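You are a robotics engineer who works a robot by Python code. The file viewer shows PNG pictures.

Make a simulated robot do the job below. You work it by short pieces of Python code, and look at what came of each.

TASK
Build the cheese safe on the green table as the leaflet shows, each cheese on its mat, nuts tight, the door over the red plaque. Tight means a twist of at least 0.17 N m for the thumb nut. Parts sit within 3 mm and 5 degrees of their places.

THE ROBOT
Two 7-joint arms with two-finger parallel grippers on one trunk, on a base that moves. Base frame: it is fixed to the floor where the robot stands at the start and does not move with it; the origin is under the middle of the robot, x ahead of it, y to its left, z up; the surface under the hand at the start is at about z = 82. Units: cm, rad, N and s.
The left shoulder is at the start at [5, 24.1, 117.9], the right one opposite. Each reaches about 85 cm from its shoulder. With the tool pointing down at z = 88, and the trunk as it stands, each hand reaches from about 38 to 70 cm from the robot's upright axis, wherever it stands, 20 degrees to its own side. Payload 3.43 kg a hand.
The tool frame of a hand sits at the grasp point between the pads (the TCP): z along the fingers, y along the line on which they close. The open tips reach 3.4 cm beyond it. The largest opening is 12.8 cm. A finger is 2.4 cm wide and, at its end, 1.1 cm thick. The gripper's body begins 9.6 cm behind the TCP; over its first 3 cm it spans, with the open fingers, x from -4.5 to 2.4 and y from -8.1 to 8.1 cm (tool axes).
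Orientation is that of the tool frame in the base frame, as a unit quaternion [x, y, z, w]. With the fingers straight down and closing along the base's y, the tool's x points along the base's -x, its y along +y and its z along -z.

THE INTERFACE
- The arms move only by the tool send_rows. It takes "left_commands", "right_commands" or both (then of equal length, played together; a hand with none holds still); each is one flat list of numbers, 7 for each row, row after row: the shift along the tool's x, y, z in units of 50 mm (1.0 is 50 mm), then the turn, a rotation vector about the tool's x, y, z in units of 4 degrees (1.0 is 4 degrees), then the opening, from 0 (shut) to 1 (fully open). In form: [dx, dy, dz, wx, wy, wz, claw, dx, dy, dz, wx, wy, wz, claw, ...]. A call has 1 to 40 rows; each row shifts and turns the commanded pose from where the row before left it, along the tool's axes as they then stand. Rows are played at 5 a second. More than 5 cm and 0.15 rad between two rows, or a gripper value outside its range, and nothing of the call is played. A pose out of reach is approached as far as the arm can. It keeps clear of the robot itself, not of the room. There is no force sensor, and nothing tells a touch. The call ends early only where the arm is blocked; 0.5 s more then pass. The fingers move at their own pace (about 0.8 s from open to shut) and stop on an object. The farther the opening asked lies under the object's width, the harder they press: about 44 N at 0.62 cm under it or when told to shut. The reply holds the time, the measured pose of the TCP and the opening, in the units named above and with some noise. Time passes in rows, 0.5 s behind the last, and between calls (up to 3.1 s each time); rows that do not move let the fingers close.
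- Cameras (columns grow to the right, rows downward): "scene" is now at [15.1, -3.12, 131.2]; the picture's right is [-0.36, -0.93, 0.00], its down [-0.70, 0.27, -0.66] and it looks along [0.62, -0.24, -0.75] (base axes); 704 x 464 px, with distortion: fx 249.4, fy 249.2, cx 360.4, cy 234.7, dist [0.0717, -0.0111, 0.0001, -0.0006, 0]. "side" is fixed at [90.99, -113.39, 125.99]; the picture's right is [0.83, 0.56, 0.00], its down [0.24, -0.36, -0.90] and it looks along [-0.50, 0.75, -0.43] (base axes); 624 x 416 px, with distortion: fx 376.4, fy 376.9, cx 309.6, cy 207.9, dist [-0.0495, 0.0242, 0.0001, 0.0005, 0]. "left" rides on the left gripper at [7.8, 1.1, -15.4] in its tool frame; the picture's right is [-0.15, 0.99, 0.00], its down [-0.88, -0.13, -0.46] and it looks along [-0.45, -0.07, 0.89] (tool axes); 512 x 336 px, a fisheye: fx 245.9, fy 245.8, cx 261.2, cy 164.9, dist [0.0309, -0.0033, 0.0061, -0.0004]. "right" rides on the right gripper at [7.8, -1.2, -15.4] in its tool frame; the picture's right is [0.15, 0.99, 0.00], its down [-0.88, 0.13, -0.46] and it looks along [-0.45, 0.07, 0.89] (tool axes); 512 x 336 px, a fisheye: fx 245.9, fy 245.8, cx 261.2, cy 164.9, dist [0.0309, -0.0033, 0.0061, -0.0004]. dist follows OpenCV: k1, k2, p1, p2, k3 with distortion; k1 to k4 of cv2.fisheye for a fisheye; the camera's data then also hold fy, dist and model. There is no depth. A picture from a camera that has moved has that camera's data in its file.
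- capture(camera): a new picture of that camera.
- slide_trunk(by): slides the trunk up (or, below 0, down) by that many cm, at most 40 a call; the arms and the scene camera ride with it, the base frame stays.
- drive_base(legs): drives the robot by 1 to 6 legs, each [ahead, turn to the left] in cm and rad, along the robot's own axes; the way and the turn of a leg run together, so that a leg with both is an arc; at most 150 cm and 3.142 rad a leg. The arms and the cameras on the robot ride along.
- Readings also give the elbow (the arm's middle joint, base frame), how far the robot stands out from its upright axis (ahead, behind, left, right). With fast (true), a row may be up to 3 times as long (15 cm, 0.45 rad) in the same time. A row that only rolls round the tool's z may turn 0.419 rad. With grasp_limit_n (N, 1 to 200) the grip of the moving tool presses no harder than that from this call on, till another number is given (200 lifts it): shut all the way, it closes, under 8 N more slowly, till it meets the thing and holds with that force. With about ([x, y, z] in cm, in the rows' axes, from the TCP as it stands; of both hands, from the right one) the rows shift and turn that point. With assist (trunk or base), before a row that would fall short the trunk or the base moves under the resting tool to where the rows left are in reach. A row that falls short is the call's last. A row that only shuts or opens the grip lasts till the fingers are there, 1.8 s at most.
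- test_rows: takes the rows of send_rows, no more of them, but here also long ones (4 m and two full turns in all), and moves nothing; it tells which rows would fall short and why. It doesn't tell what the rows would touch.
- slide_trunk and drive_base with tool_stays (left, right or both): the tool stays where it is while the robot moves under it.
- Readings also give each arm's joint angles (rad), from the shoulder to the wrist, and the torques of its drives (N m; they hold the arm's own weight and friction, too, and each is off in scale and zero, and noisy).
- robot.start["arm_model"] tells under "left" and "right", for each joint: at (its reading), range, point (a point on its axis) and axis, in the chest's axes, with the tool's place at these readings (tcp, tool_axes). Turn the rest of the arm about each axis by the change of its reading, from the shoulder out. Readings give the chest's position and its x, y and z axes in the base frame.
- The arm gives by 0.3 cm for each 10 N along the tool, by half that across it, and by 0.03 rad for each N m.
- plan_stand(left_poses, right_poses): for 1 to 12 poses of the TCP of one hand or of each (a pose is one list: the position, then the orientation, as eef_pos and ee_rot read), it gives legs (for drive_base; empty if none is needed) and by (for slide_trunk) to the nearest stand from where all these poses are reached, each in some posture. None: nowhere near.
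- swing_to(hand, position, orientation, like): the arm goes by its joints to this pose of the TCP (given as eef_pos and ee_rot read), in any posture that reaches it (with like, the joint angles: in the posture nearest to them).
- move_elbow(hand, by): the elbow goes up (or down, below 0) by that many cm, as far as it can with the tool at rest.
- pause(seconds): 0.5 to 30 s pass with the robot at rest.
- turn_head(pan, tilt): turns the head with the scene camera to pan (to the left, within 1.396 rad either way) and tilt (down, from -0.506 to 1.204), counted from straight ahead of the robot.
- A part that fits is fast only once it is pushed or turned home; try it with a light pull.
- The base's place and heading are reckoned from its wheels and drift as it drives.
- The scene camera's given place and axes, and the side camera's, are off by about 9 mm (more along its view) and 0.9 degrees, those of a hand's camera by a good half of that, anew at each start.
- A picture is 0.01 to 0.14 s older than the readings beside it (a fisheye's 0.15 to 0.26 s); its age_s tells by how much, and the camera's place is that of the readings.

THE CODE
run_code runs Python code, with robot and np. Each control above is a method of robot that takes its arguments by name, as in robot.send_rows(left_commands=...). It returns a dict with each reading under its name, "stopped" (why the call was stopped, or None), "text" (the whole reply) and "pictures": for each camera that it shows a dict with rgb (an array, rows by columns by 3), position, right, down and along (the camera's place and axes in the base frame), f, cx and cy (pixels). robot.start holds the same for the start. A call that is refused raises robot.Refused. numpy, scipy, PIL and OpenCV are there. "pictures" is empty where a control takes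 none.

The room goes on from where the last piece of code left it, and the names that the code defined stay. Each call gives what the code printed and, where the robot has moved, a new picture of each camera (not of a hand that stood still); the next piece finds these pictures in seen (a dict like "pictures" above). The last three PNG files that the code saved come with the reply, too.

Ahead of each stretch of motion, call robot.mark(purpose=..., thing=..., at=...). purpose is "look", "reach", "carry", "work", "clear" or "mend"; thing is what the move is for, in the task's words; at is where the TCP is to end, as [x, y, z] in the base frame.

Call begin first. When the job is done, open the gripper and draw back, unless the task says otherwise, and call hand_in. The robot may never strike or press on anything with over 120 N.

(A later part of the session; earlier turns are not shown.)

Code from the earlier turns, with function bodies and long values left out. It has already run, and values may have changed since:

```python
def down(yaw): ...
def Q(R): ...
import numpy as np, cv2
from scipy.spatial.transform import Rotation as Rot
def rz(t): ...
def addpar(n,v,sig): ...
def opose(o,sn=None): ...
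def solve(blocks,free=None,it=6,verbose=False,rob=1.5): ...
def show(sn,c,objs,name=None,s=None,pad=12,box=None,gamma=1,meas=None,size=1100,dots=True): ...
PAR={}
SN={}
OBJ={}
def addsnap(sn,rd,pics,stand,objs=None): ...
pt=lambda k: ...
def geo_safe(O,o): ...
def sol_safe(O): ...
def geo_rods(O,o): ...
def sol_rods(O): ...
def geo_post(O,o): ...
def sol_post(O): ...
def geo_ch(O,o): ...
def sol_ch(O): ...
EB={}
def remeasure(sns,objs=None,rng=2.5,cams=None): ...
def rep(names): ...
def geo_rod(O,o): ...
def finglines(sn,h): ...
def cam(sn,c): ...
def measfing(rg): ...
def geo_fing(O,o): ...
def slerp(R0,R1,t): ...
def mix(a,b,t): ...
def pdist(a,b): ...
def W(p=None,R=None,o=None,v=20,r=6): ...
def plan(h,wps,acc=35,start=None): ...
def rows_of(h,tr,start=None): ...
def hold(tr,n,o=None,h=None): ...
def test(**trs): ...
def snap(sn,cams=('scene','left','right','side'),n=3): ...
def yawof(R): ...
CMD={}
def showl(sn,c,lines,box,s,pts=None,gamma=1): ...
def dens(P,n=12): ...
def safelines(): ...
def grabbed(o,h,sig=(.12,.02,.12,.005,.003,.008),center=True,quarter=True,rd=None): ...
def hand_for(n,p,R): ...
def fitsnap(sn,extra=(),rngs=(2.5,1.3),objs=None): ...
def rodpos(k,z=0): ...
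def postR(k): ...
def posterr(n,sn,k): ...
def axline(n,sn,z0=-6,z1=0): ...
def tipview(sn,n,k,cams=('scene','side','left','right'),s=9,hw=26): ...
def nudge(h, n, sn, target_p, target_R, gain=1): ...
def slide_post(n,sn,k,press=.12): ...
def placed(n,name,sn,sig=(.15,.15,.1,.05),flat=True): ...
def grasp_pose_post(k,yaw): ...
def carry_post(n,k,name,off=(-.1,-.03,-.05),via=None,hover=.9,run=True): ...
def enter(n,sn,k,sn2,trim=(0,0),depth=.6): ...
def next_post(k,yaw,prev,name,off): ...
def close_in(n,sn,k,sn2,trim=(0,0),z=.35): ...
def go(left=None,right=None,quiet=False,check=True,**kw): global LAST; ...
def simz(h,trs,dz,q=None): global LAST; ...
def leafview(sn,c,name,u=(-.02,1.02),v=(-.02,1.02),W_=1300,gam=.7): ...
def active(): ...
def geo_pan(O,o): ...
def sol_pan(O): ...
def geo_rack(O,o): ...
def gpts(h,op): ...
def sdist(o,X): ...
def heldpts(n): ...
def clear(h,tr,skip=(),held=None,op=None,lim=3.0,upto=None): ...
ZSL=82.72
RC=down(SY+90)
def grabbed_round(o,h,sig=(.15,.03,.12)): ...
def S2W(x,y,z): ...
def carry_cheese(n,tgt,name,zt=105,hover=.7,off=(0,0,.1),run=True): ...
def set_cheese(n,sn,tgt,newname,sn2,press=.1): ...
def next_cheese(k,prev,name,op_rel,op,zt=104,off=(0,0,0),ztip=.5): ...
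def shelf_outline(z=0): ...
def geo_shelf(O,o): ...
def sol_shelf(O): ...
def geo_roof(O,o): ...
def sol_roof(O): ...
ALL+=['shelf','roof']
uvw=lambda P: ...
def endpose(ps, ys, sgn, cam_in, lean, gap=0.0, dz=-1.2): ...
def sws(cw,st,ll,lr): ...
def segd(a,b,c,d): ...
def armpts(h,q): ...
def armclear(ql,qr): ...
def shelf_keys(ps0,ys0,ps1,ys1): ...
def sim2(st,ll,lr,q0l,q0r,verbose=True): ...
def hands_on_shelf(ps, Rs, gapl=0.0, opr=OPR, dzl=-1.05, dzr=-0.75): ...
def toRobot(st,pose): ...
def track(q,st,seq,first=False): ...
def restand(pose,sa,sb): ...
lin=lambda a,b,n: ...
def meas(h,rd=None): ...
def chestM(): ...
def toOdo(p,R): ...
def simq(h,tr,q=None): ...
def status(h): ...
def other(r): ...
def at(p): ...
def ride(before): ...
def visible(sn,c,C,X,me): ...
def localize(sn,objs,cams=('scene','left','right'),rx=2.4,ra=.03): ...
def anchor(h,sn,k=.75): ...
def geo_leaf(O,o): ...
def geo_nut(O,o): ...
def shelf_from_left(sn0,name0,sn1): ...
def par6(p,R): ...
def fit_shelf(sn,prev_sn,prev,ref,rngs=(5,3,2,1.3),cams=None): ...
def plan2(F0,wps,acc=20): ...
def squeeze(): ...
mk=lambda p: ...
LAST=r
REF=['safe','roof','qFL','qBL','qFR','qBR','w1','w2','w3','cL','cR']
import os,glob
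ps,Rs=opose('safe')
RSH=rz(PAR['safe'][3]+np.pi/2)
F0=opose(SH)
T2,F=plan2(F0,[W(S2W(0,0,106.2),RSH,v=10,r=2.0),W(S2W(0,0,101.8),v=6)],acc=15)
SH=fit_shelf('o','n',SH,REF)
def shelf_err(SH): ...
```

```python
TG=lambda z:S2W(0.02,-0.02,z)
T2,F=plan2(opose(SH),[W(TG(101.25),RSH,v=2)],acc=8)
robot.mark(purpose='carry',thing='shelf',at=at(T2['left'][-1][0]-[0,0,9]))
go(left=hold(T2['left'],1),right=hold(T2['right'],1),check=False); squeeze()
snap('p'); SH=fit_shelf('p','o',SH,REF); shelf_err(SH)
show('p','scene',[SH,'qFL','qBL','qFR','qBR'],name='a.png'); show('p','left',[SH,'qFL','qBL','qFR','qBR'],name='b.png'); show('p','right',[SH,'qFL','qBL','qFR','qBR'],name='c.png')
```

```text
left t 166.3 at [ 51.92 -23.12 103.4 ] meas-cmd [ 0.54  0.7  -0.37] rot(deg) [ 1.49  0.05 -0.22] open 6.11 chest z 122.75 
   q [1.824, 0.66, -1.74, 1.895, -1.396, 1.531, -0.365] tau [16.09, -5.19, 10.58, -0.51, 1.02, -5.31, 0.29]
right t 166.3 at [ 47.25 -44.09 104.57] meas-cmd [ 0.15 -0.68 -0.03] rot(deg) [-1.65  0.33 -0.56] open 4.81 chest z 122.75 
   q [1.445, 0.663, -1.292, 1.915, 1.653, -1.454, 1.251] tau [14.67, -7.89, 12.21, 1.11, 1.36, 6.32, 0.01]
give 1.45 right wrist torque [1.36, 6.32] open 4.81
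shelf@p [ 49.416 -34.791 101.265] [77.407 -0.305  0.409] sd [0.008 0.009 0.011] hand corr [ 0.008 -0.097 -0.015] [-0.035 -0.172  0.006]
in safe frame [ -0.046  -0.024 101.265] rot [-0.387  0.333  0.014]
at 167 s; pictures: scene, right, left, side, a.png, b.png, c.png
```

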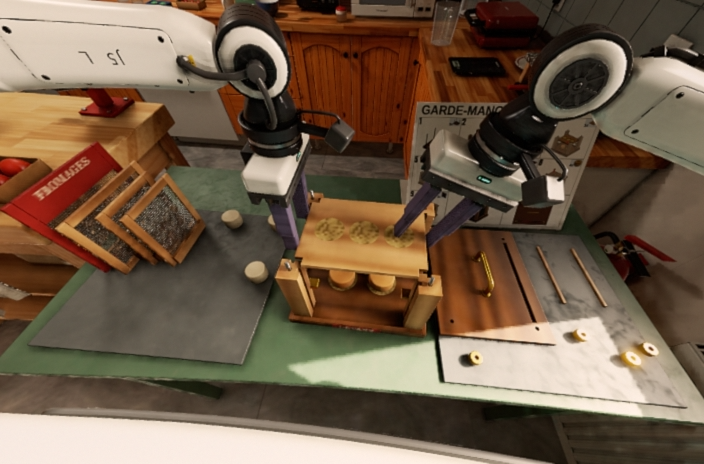

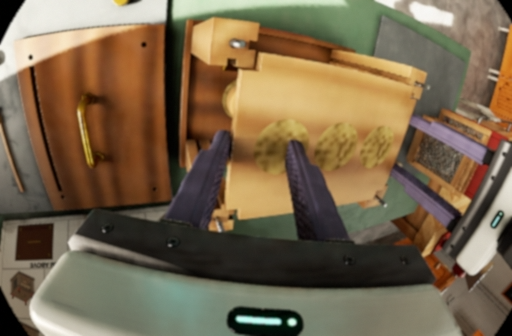

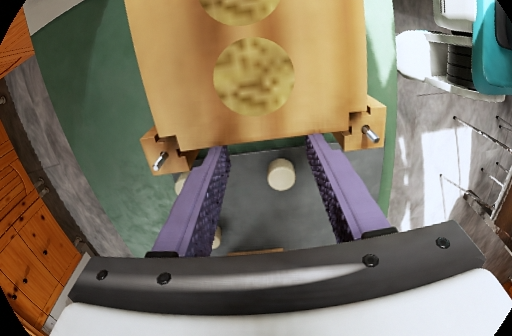

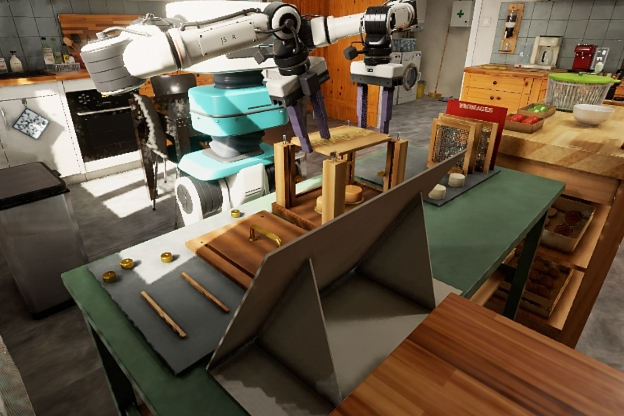

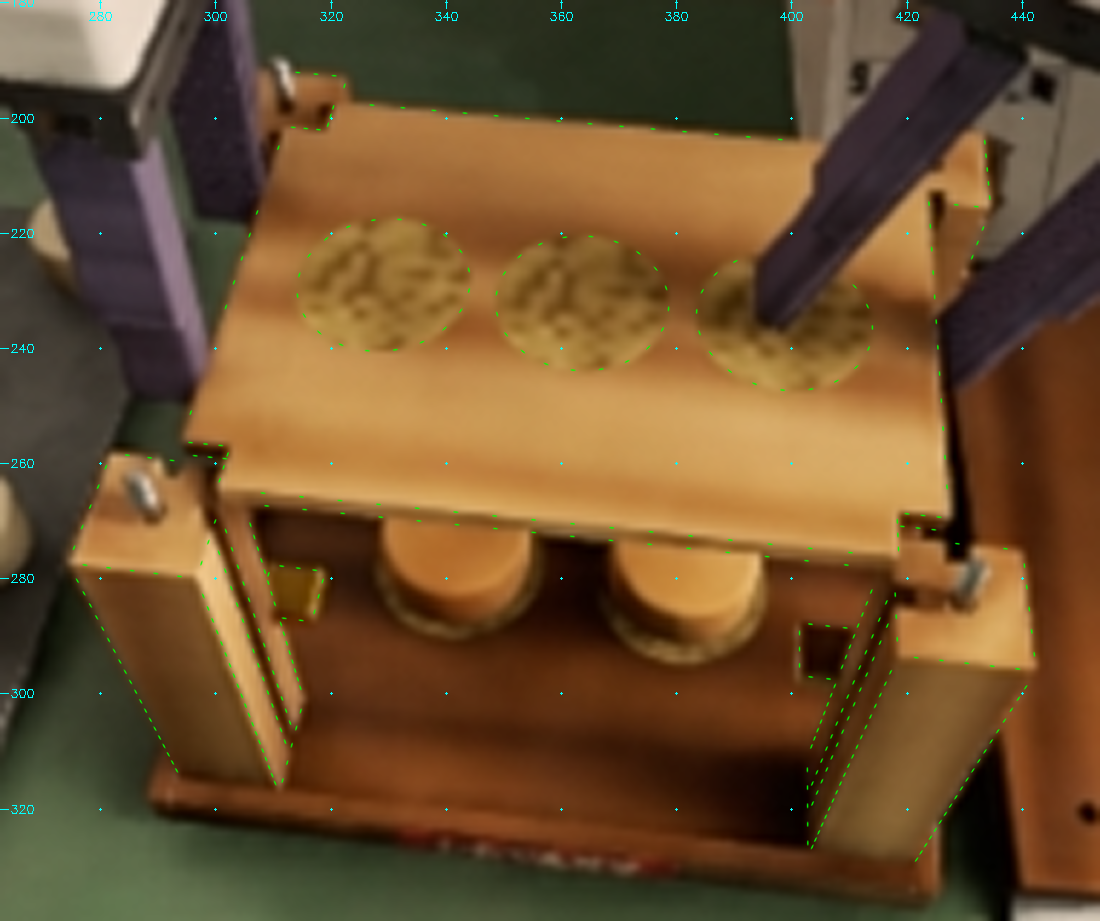

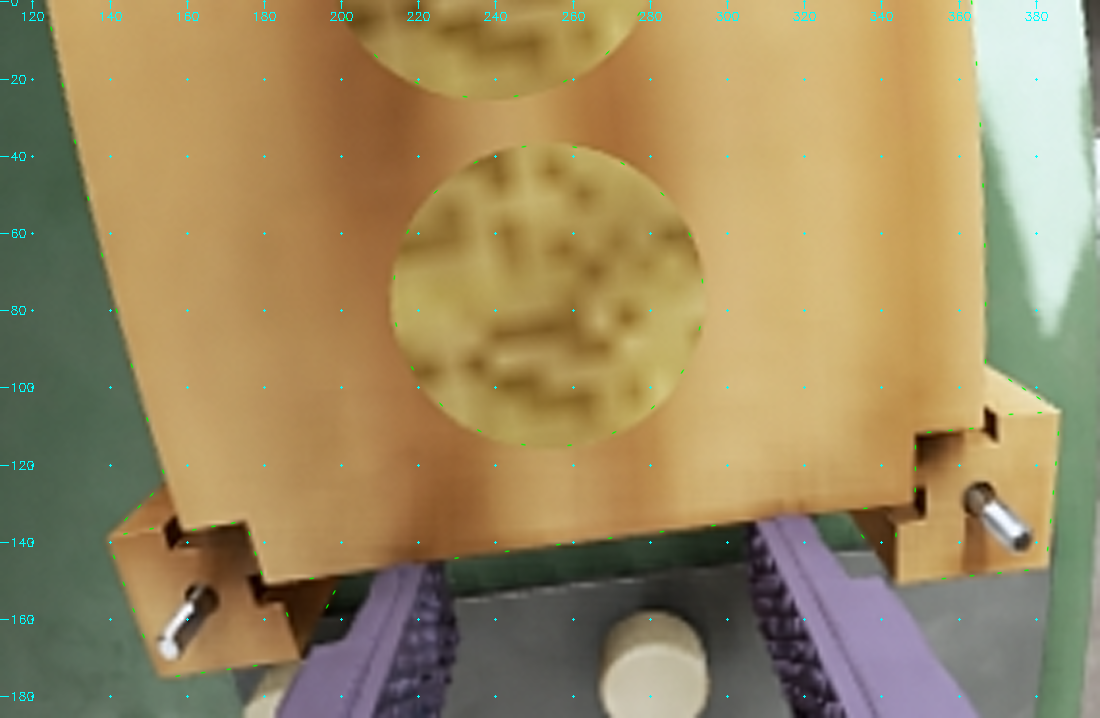

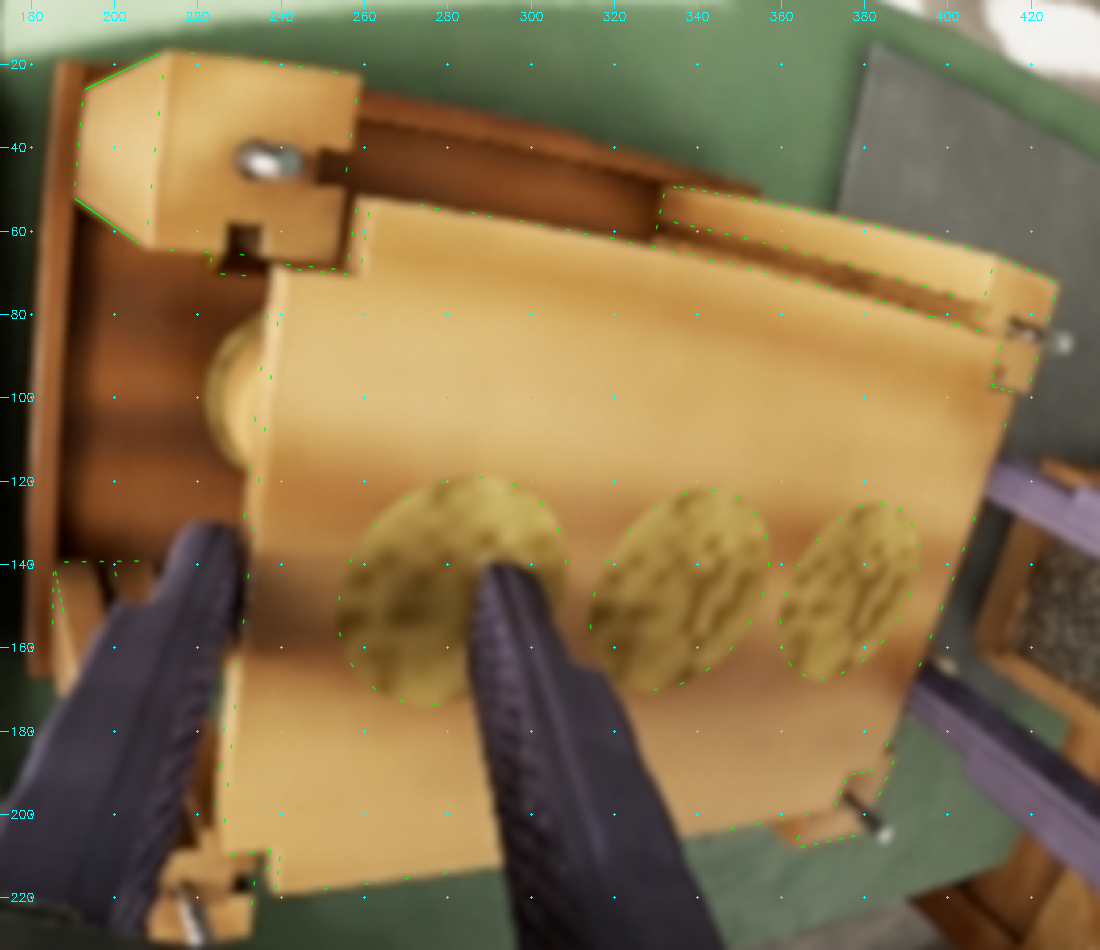

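```python
T2,F=plan2(opose(SH),[W(TG(101.1),RSH,v=1.5,r=.05),W(TG(100.3),v=1.5)],acc=8)
go(left=hold(T2['left'],1),right=hold(T2['right'],1),check=False); squeeze()
snap('q',n=2); SH=fit_shelf('q','p',SH,REF); shelf_err(SH)
show('q','scene',[SH,'qFL','qBL','qFR','qBR'],name='a.png'); show('q','left',[SH,'qFL','qBL','qFR','qBR'],name='b.png'); show('q','right',[SH,'qFL','qBL','qFR','qBR'],name='c.png')
```

```text
left t 170.4 at [ 51.99 -23.08 102.47] meas-cmd [ 0.56  0.76 -0.41] rot(deg) [ 1.47  0.06 -0.23] open 6.11 chest z 122.75 
   q [1.81, 0.658, -1.751, 1.901, -1.421, 1.518, -0.358] tau [15.16, -6.74, 10.5, -0.57, 1.04, -5.49, 0.09]
right t 170.4 at [ 47.4  -44.1  103.48] meas-cmd [ 0.26 -0.67 -0.09] rot(deg) [-1.73  0.47 -0.42] open 4.82 chest z 122.75 
   q [1.422, 0.668, -1.3, 1.92, 1.63, -1.433, 1.243] tau [14.84, -7.05, 12.35, 1.63, 1.33, 6.58, 0.02]
give 1.47 right wrist torque [1.33, 6.58] open 4.82
shelf@q [ 49.503 -34.791 100.271] [77.442  0.047  0.001] sd [0.008 0.009 0.011] hand corr [-0.038 -0.055 -0.063] [-0.064 -0.17  -0.035]
in safe frame [  0.039  -0.004 100.271] rot [0.046 0.011 0.049]
at 171 s; pictures: scene, right, left, side, a.png, b.png, c.png
```

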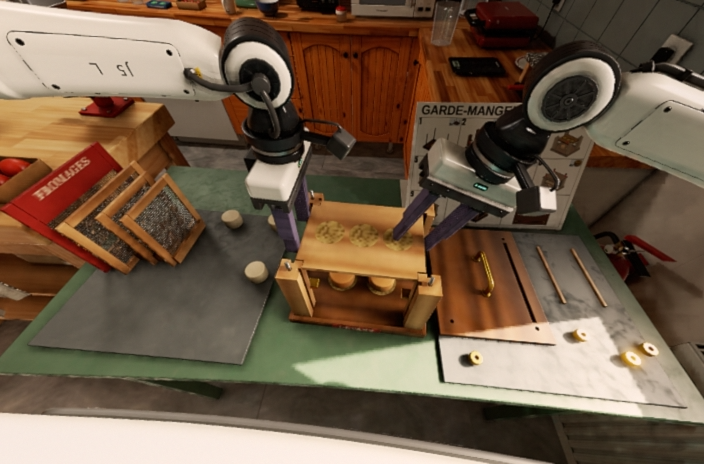

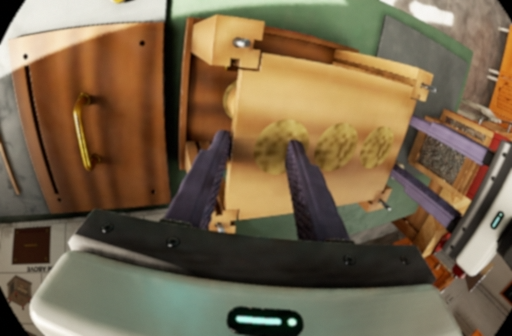

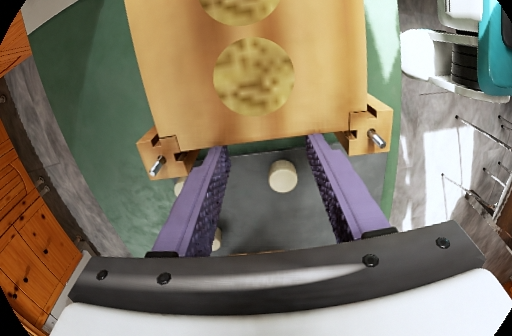

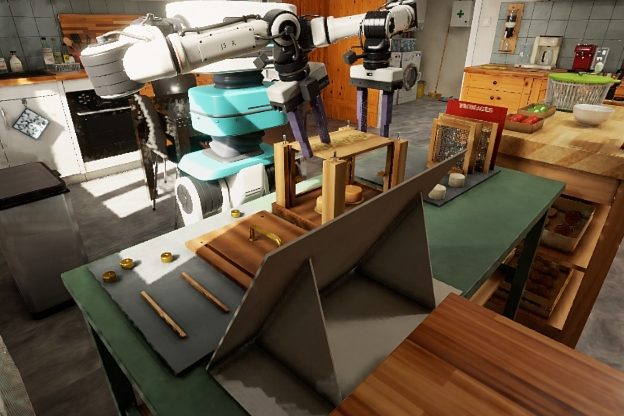

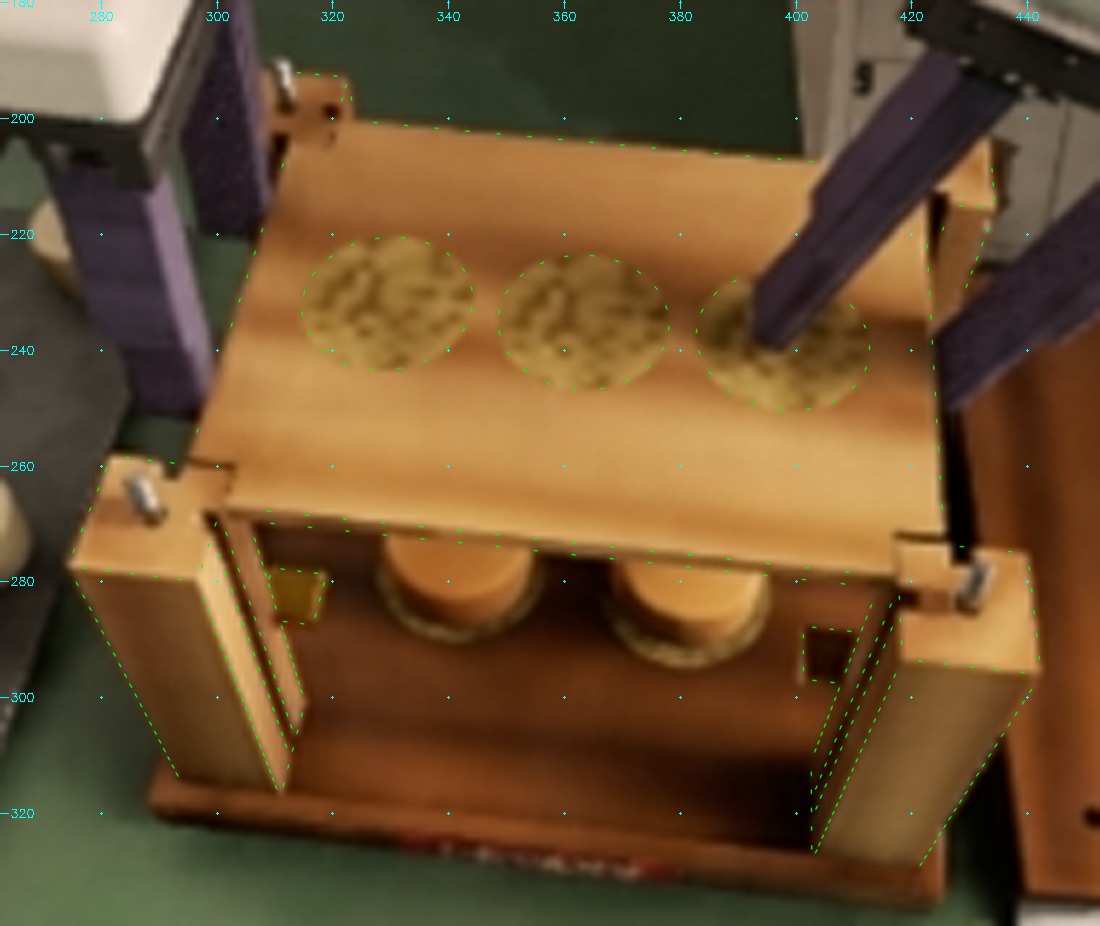

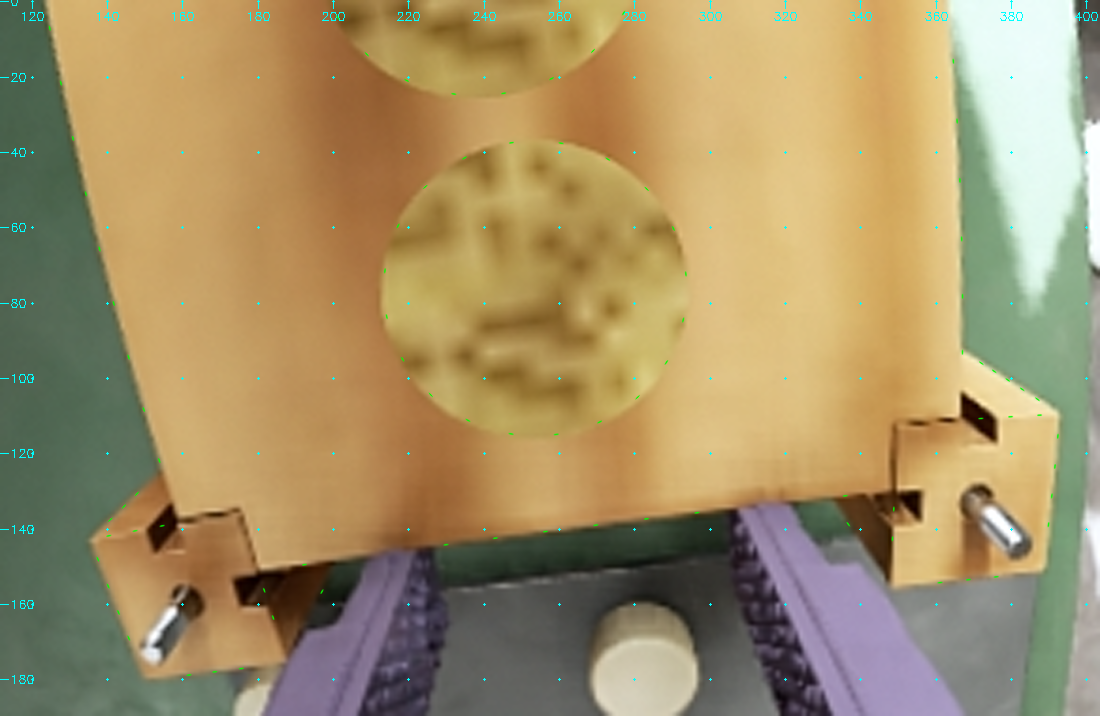

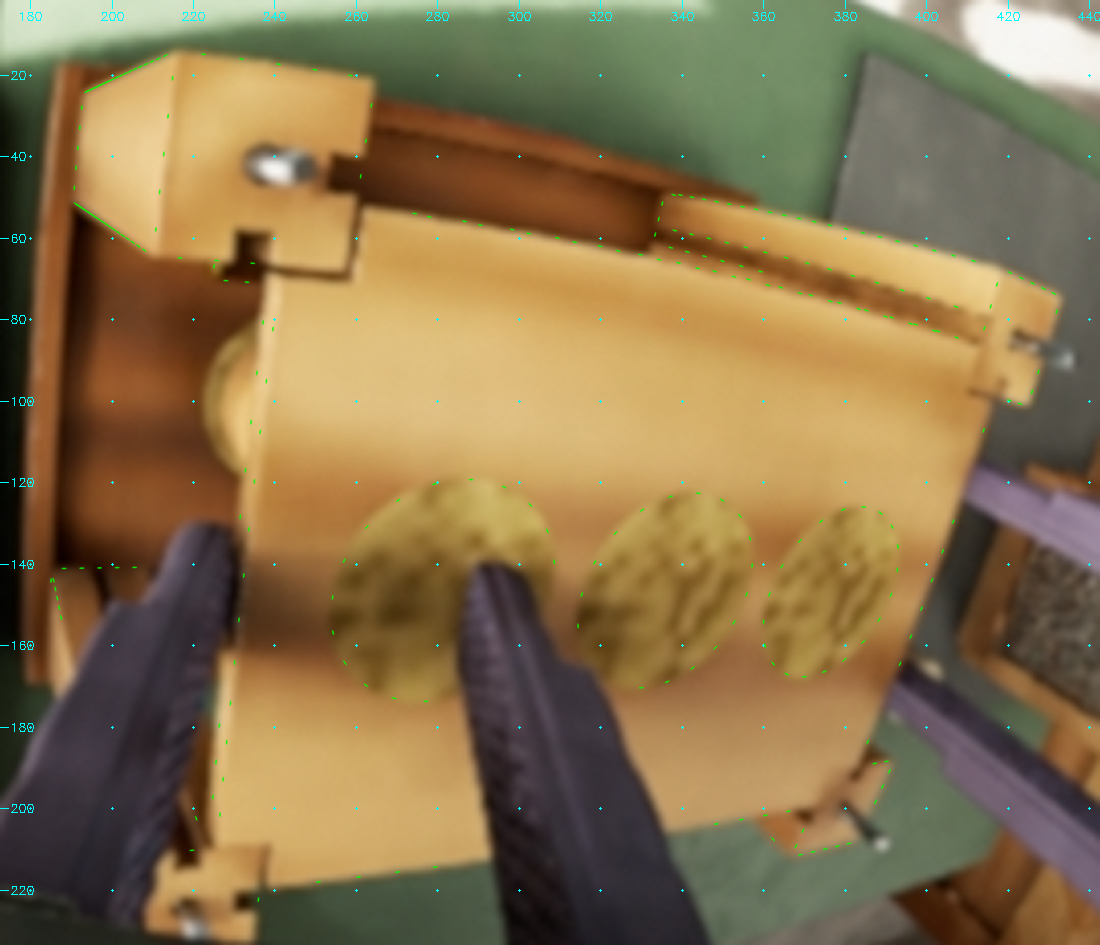

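```python
print(PAR['dpost'])
T2,F=plan2(opose(SH),[W(TG(92.6),RSH,v=4)],acc=8)
for h in T2:
    d=meas(h)[0]-CMD[h][0]; c=CMD[h]; CMD[h]=(c[0]+d,c[1],c[2]); clear(h,[(p+d,R,o) for p,R,o in T2[h]],op=LAST[h+'_opening']); CMD[h]=c; simq(h,T2[h])
```

```text
[ 1.796 16.453  0.358  0.6    1.31   3.19   7.3    7.874  0.359  0.015]
 clearances [(('fing', 'qFL'), (1.2, 11)), (('fing', 'qBL'), (1.3, 11)), (('body', 'rods'), (2.2, 12))]
 sim left rows 13 maxerr 0.00 margins [1.16 1.05 0.75 0.59 1.29 0.51 2.67] end [ 1.67  0.65 -1.82  1.92 -1.57  1.38 -0.31]
 clearances []
 sim right rows 13 maxerr 0.00 margins [1.56 1.07 1.17 0.57 1.23 0.6  1.76] end [ 1.29  0.69 -1.39  1.93  1.49 -1.27  1.2 ]
at 171 s; pictures: none, as the robot has not moved
```

```python
go(left=hold(T2['left'],1),right=hold(T2['right'],1),check=False); squeeze()
snap('r',n=2); SH=fit_shelf('r','q',SH,REF); shelf_err(SH)
show('r','scene',[SH,'qFL','qBL','qFR','qBR'],name='a.png'); show('r','left',[SH,'qFL','qBL','qFR','qBR'],name='b.png'); show('r','right',[SH,'qFL','qBL','qFR','qBR'],name='c.png')
```

```text
left t 175.8 at [ 52.01 -23.06  94.78] meas-cmd [ 0.59  0.8  -0.41] rot(deg) [ 1.55  0.13 -0.25] open 6.11 chest z 122.75 
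   q [1.667, 0.646, -1.829, 1.894, -1.578, 1.395, -0.337] tau [15.69, -6.44, 10.59, 1.22, 0.9, -5.16, 0.17]
right t 175.8 at [ 47.45 -44.11  95.84] meas-cmd [ 0.34 -0.67 -0.07] rot(deg) [-1.51  0.42 -0.46] open 4.84 chest z 122.75 
   q [1.279, 0.677, -1.374, 1.911, 1.48, -1.312, 1.201] tau [14.1, -7.79, 12.07, 3.14, 1.33, 6.01, 0.06]
give 1.5 right wrist torque [1.33, 6.01] open 4.84
shelf@r [ 49.505 -34.752  92.542] [77.27  -0.124 -0.219] sd [0.008 0.007 0.011] hand corr [ 0.055 -0.081 -0.095] [-0.131 -0.171 -0.055]
in safe frame [ 0.033  0.035 92.542] rot [-0.073 -0.241 -0.123]
at 176 s; pictures: scene, right, left, side, a.png, b.png, c.png
```

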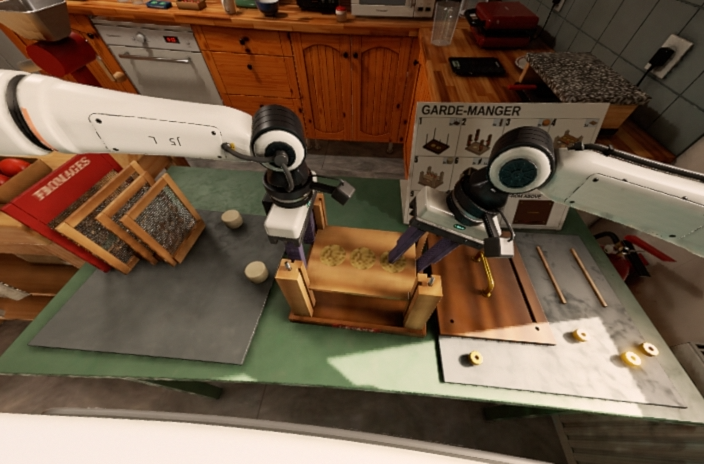

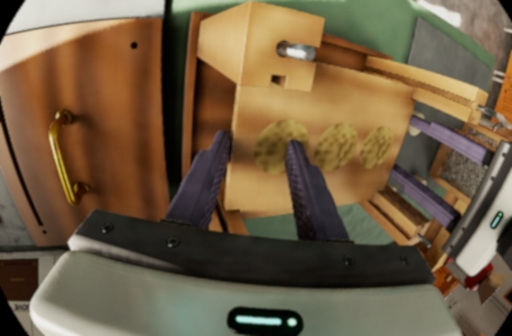

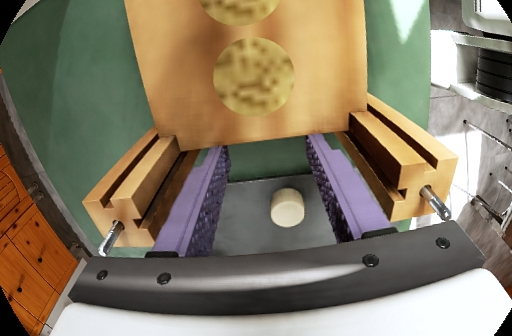

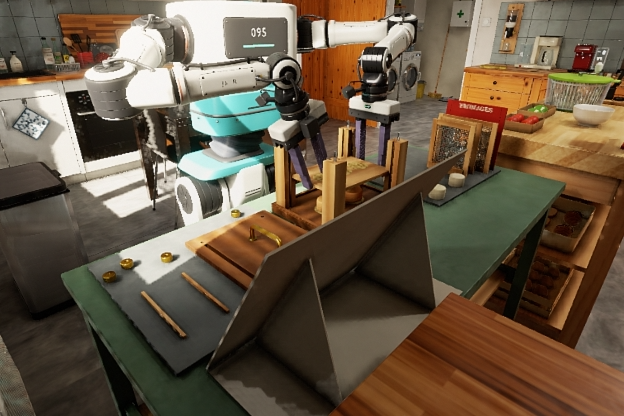

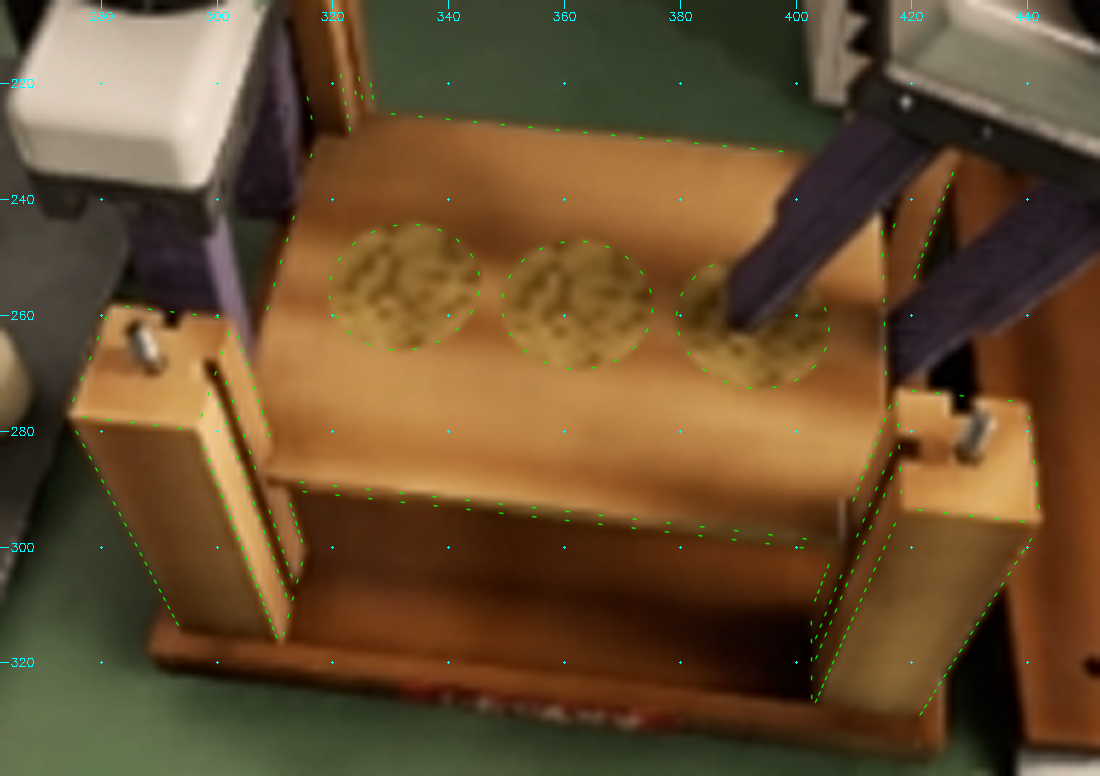

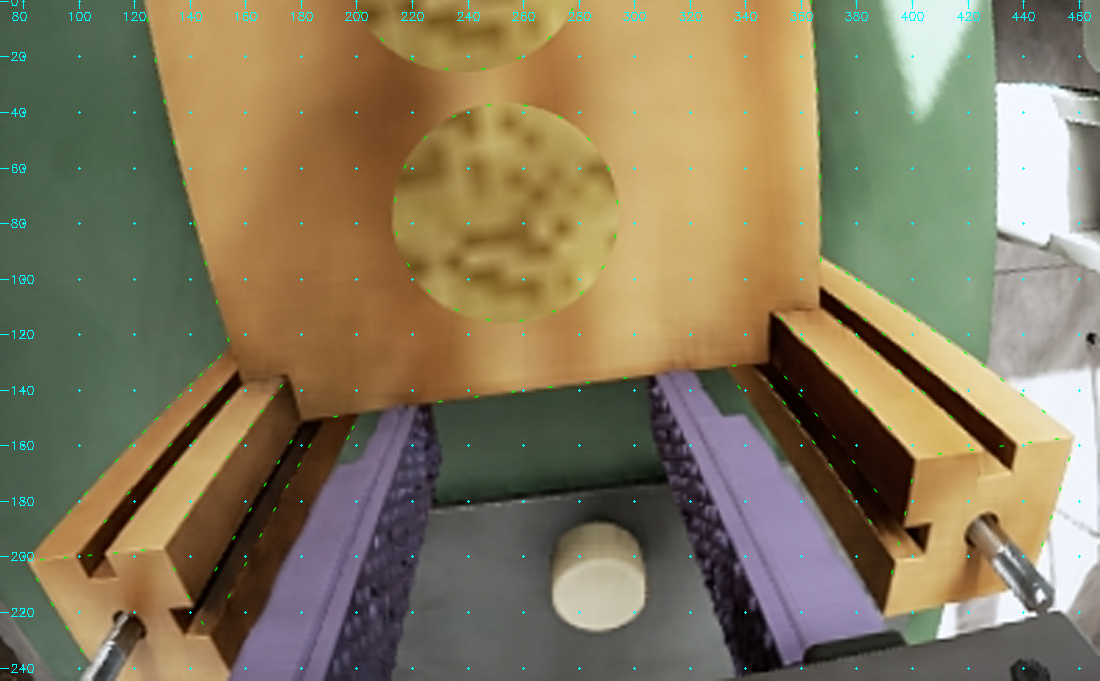

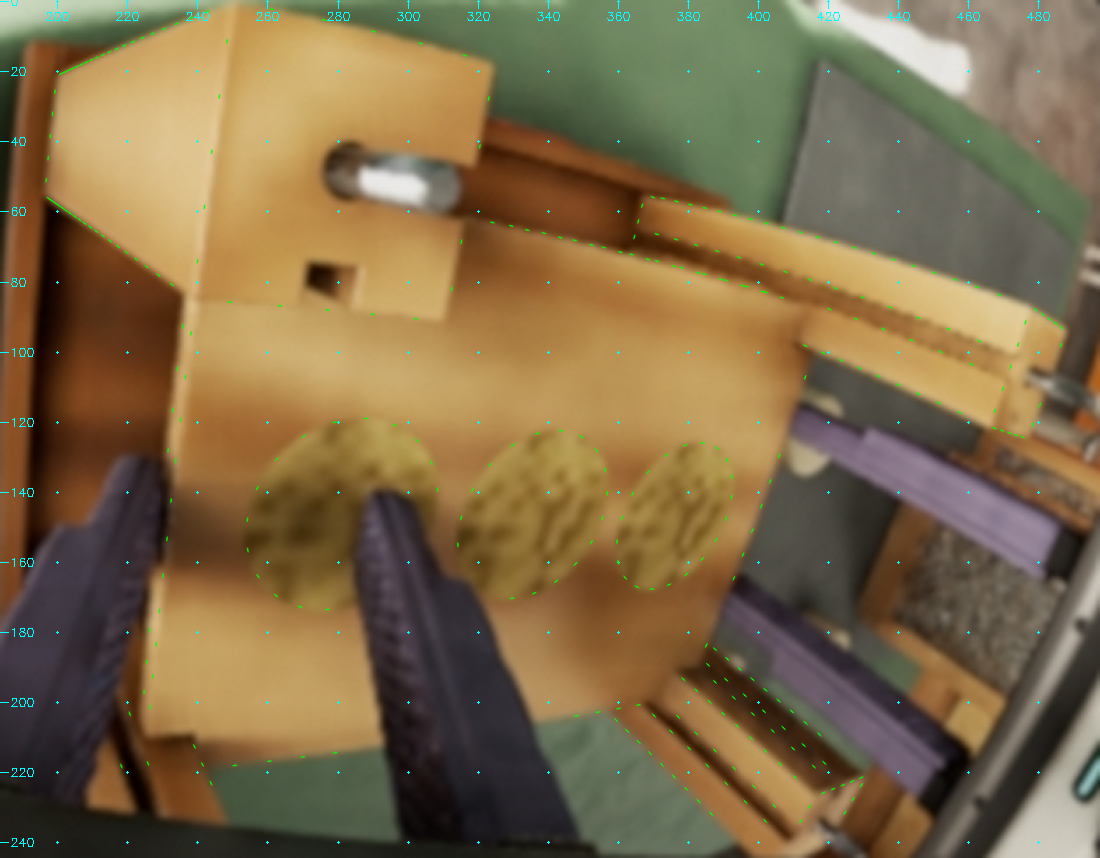

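```python
T2,F=plan2(opose(SH),[W(opose(SH)[0]-[0,0,.36],v=1.5)],acc=8)
go(left=hold(T2['left'],1),right=hold(T2['right'],1),check=False); squeeze()
ey=opose('safe')[1][:,1]
robot.mark(purpose='clear',thing='shelf',at=at(CMD['left'][0]+ey*1.8))
trl=plan('left',[W(CMD['left'][0]+ey*1.8+[0,0,-.1],v=2)],acc=8)
c=CMD['right']; CMD['right']=(c[0],c[1],5.0)
trr=plan('right',[W(c[0]-ey*1.6,v=1.8)],acc=8); print(len(trl),len(trr))
go(left=hold(trl,1),right=hold(trr,1),check=False); squeeze()
snap('s',n=3)
n='shelf@s'; addpar(n,par6(*opose(SH))-np.r_[0,0,.3,0,0,0],[.3,.3,.3,.02,.03,.03]); OBJ[n]=dict(OBJ['shelf'],par=[n,'dshelf']); SN['s']['objs']=[o for o in SN['s']['objs'] if o!='shelf']+[n]
for rg in (3,2,1.3):
    remeasure(['s'],[n],rng=rg); remeasure(['s'],REF,rng=min(rg,2.2)); solve([b for b in EB.values() if b['sn']=='s'],free=lambda k:k.endswith('@s'),it=5)
SH=n; shelf_err(SH)
show('s','scene',[SH,'safe','qFL','qBL','qFR','qBR'],name='a.png'); show('s','left',[SH,'qFL','qBL','qFR','qBR'],name='b.png'); show('s','side',[SH,'qFL','qBL','qFR','qBR'],name='c.png')
```

```text
left t 179.3 at [ 52.02 -23.08  94.65] meas-cmd [ 0.6   0.78 -0.18] rot(deg) [ 1.4   0.11 -0.27] open 6.11 chest z 122.76 
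   q [1.663, 0.646, -1.829, 1.894, -1.581, 1.393, -0.337] tau [14.79, -6.53, 10.16, 1.14, 0.99, -5.52, 0.16]
right t 179.3 at [ 47.32 -44.05  95.58] meas-cmd [ 0.21 -0.61  0.03] rot(deg) [-1.51  0.36 -0.43] open 4.79 chest z 122.76 
   q [1.272, 0.677, -1.377, 1.913, 1.473, -1.307, 1.201] tau [13.4, -7.02, 11.17, 2.79, 1.37, 5.62, 0.01]
give 1.44 right wrist torque [1.37, 5.62] open 4.79
6 6
left t 181.0 at [ 52.28 -21.87  94.43] meas-cmd [ 0.47  0.23 -0.3 ] rot(deg) [ 0.15  0.08 -0.11] open 6.11 chest z 122.75 
   q [1.658, 0.7, -1.829, 1.913, -1.59, 1.372, -0.367] tau [15.7, -1.6, 6.2, -0.12, 0.11, 0.09, -0.06]
right t 181.0 at [ 46.97 -44.91  95.58] meas-cmd [0.21 0.09 0.03] rot(deg) [0.12 0.02 0.01] open 5.01 chest z 122.75 
   q [1.253, 0.724, -1.361, 1.93, 1.494, -1.283, 1.157] tau [13.73, 1.73, 9.11, 0.25, 0.19, 0.61, -0.03]
give 0.2 right wrist torque [0.19, 0.61] open 5.01
in safe frame [ 0.012 -0.148 92.381] rot [ 0.052 -0.205 -0.076]
at 181 s; pictures: scene, right, left, side, a.png, b.png, c.png
```

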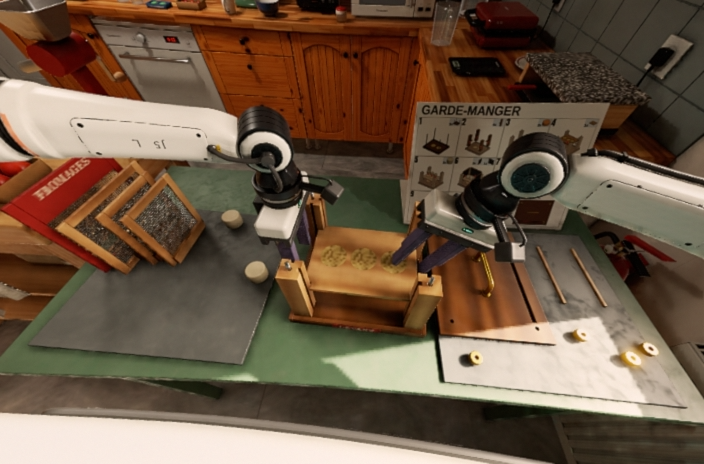

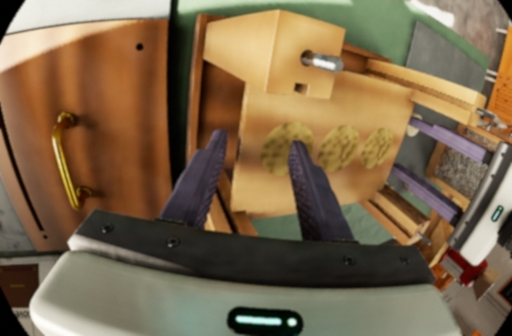

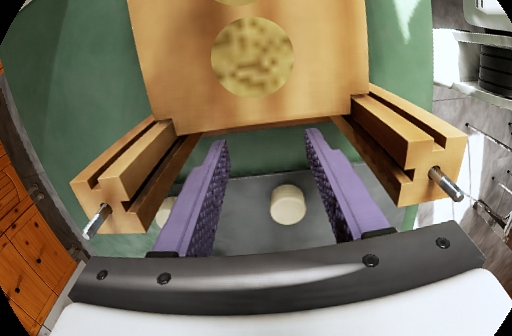

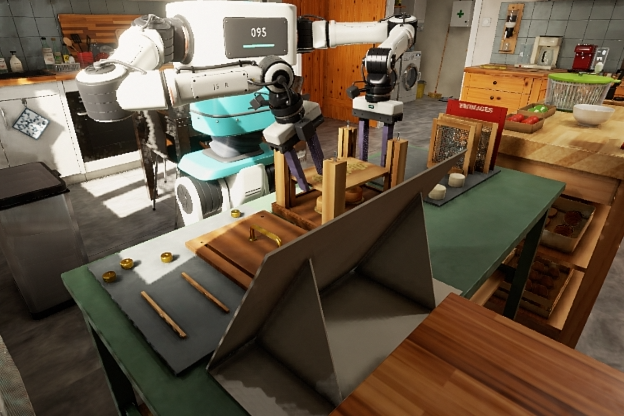

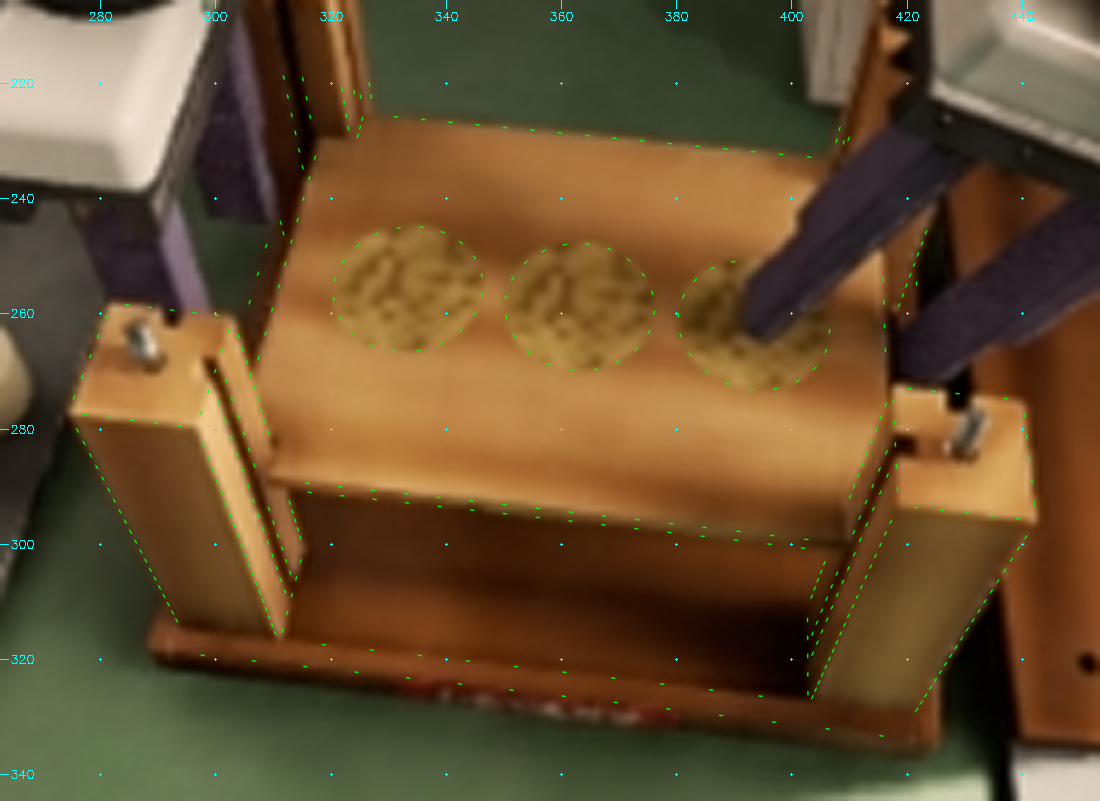

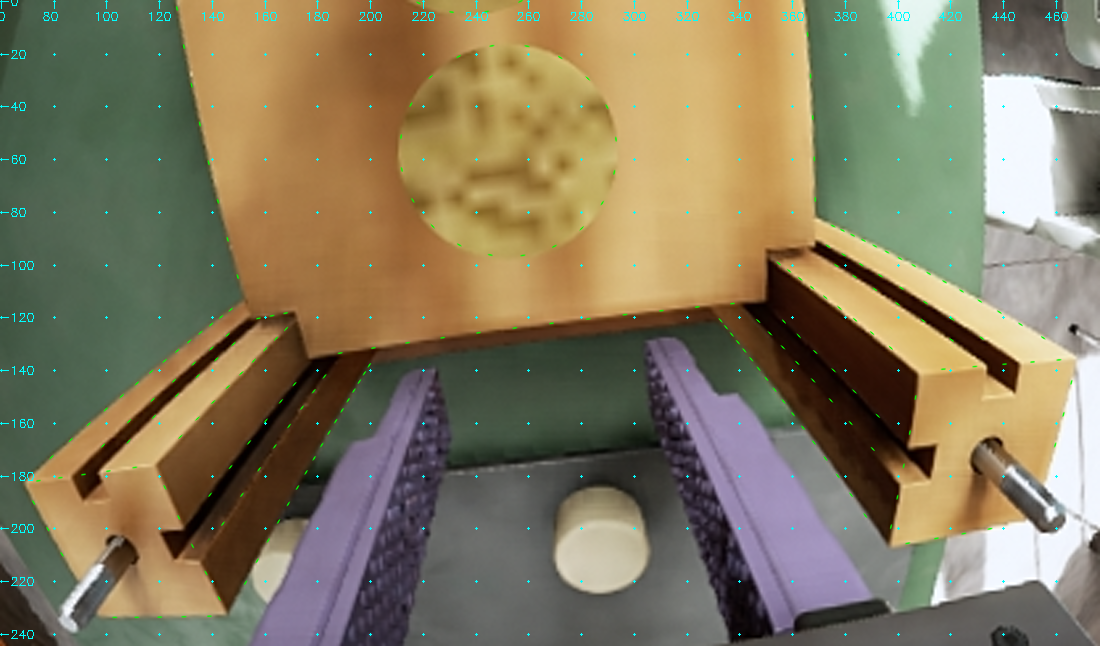

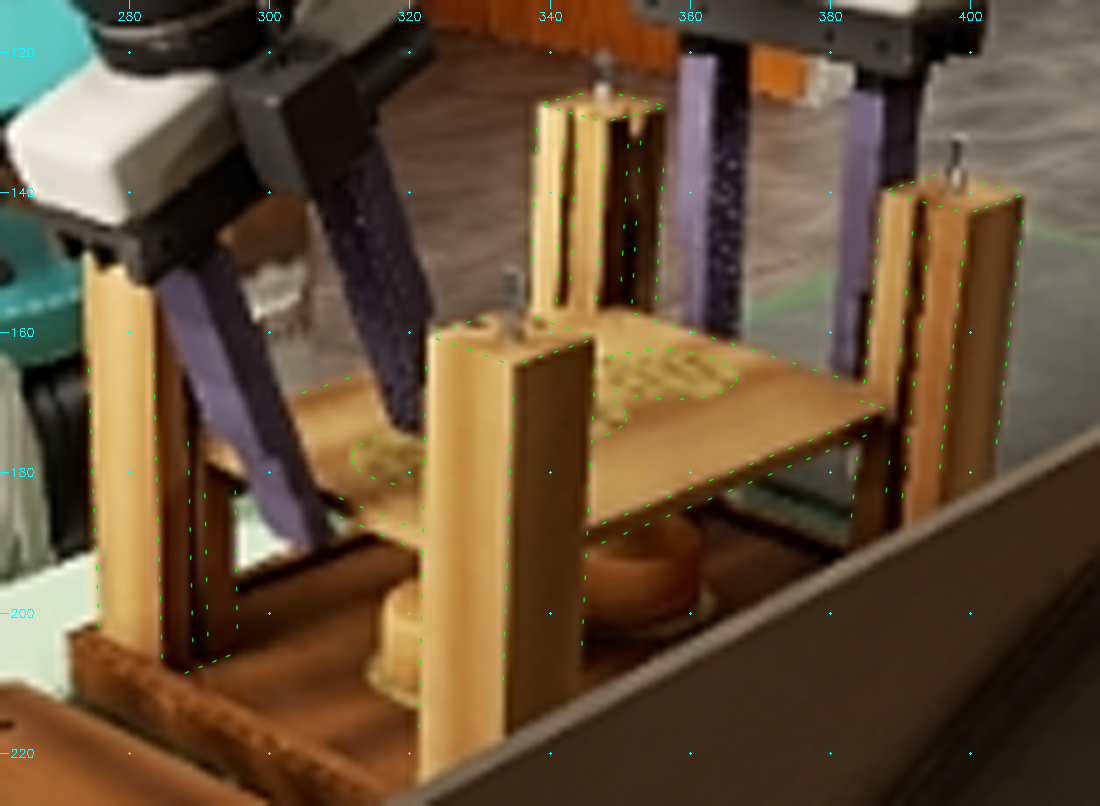

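```python
addpar('shelfP',PAR[SH].copy(),[.1,.1,.1,.01,.005,.005]); OBJ['shelfP']=dict(OBJ['shelf'],par=['shelfP','dshelf']); ALL.append('shelfP')
for h in CMD: anchor(h,'s')
REF=['safe','roof','qFL','qBL','qFR','qBR','shelfP']
# refine the small cheeses with the latest snapshots
for s_ in 'qrs':
    SN[s_]['objs']=list(dict.fromkeys(SN[s_]['objs']+['w1','w2','w3']))
old={k:PAR[k].copy() for k in('w1','w2','w3')}
remeasure(list('qrs'),['w1','w2','w3'],rng=2)
solve([b for b in EB.values() if b['o'] in old],free=lambda n:n in old,it=5)
for k in old: print(k,PAR[k],PAR[k]-old[k])
ps,Rs=opose('safe'); print(yawof(RC), PAR['dsmall'])
g=np.r_[PAR['w1'][:2],ZSL+.5+3.4]; c=CMD['left']
trl=plan('left',[W(np.r_[g[:2]-ey*3,95.5],RC,7.0,v=15,r=4),W(g+[0,0,5],r=2.5),W(g,v=10)]); simq('left',trl); clear('left',trl)
c=CMD['right']; RROOF=down(np.degrees(PAR['roof'][3])-90)
trr=plan('right',[W(c[0]+[0,0,6]-ey*2.5,v=15,r=3.5),W([41,-70,104],RROOF,v=20)]); simq('right',trr); clear('right',trr)
print(len(trl),len(trr),PAR['roof'])
```

```text
w1 [ 53.53  -10.772  82.813] [ 0.006  0.001 -0.003]
w2 [70.781 -2.104 82.824] [ 0.02   0.008 -0.012]
w3 [ 68.591 -14.026  82.847] [ 0.001 -0.002  0.009]
77.41629529811038 [2.205 2.888]
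Traceback (most recent call last):
  File "code80", line 13, in <module>
    trl=plan('left',[W(np.r_[g[:2]-ey*3,95.5],RC,7.0,v=15,r=4),W(g+[0,0,5],r=2.5),W(g,v=10)]); simq('left',trl); clear('left',trl)
                             ~~~~~^~~~~
ValueError: operands could not be broadcast together with shapes (2,) (3,)
at 181 s; pictures: none, as the robot has not moved
```

```python
trl=plan('left',[W(np.r_[g[:2],94.5]-ey*1,RC,7.0,v=15,r=5),W(g,v=10)]); simq('left',trl); clear('left',trl)
c=CMD['right']; RROOF=down(np.degrees(PAR['roof'][3])-90)
trr=plan('right',[W(c[0]+[0,0,6]-ey*2.5,v=15,r=3.5),W([41,-70,104],RROOF,v=20)]); simq('right',trr); clear('right',trr)
print(len(trl),len(trr),PAR['roof']); print(np.array([t[0] for t in trl]))
```

```text
sim left rows 9 maxerr 0.00 margins [1.3  1.12 0.67 0.53 1.12 0.64 2.37] end [ 1.5   1.   -1.89  1.91 -1.74  1.22 -0.63]
 clearances [(('fing', 'w1'), (1.4, 8)), (('fing', 'qFL'), (1.5, 1)), (('fing', 'shelfP'), (1.6, 0)), (('body', 'rods'), (1.8, 0)), (('fing', 'qBL'), (2.0, 0)), (('body', 'qFL'), (2.1, 8))]
 sim right rows 11 maxerr 0.00 margins [1.46 1.14 1.21 0.53 1.19 0.26 1.85] end [ 1.51  1.18 -1.34  1.93  1.61 -1.74  0.72]
 clearances [(('fing', 'shelfP'), (0.8, 0))]
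9 11 [ 47.675 -62.37   83.836   1.4  ]
[[ 52.376 -21.354  94.409]
 [ 52.554 -19.531  94.427]
 [ 52.82  -16.796  94.452]
 [ 53.081 -14.184  94.051]
 [ 53.287 -12.293  92.668]
 [ 53.405 -11.379  90.786]
 [ 53.466 -11.055  88.908]
 [ 53.513 -10.847  87.227]
 [ 53.53  -10.772  86.62 ]]
at 181 s; pictures: none, as the robot has not moved
```

```python
robot.mark(purpose='reach',thing='small cheese',at=at(g))
trl2=hold(trl,2); n_=max(len(trl2),len(trr))
go(left=hold(trl2,n_-len(trl2)),right=trr,quiet=True)
go(left=hold([],1,o=0,h='left'))
n1_=grabbed_round('w1','left')
snap('t',n=2); fitsnap('t',[n1_]); print(PAR[n1_],PAR['h_left@t'][:3])
show('t','left',[n1_],name='a.png',size=700)
```

```text
left t 186.2 at [ 53.44 -10.77  86.7 ] meas-cmd [-0.09  0.01  0.08] rot(deg) [0.05 0.1  0.07] open 4.24 chest z 122.36 
   q [1.573, 0.984, -1.977, 1.915, -1.71, 1.194, -0.62] tau [12.09, -1.37, 5.45, 0.21, 0.09, -0.11, -0.13]
in hand before squeeze [ 0.012 -0.099 -3.888]
[ 0.059  0.004 -3.816  0.     0.     0.   ] [-0.008 -0.118  0.02 ]
at 186 s; pictures: scene, right, left, side, a.png
```

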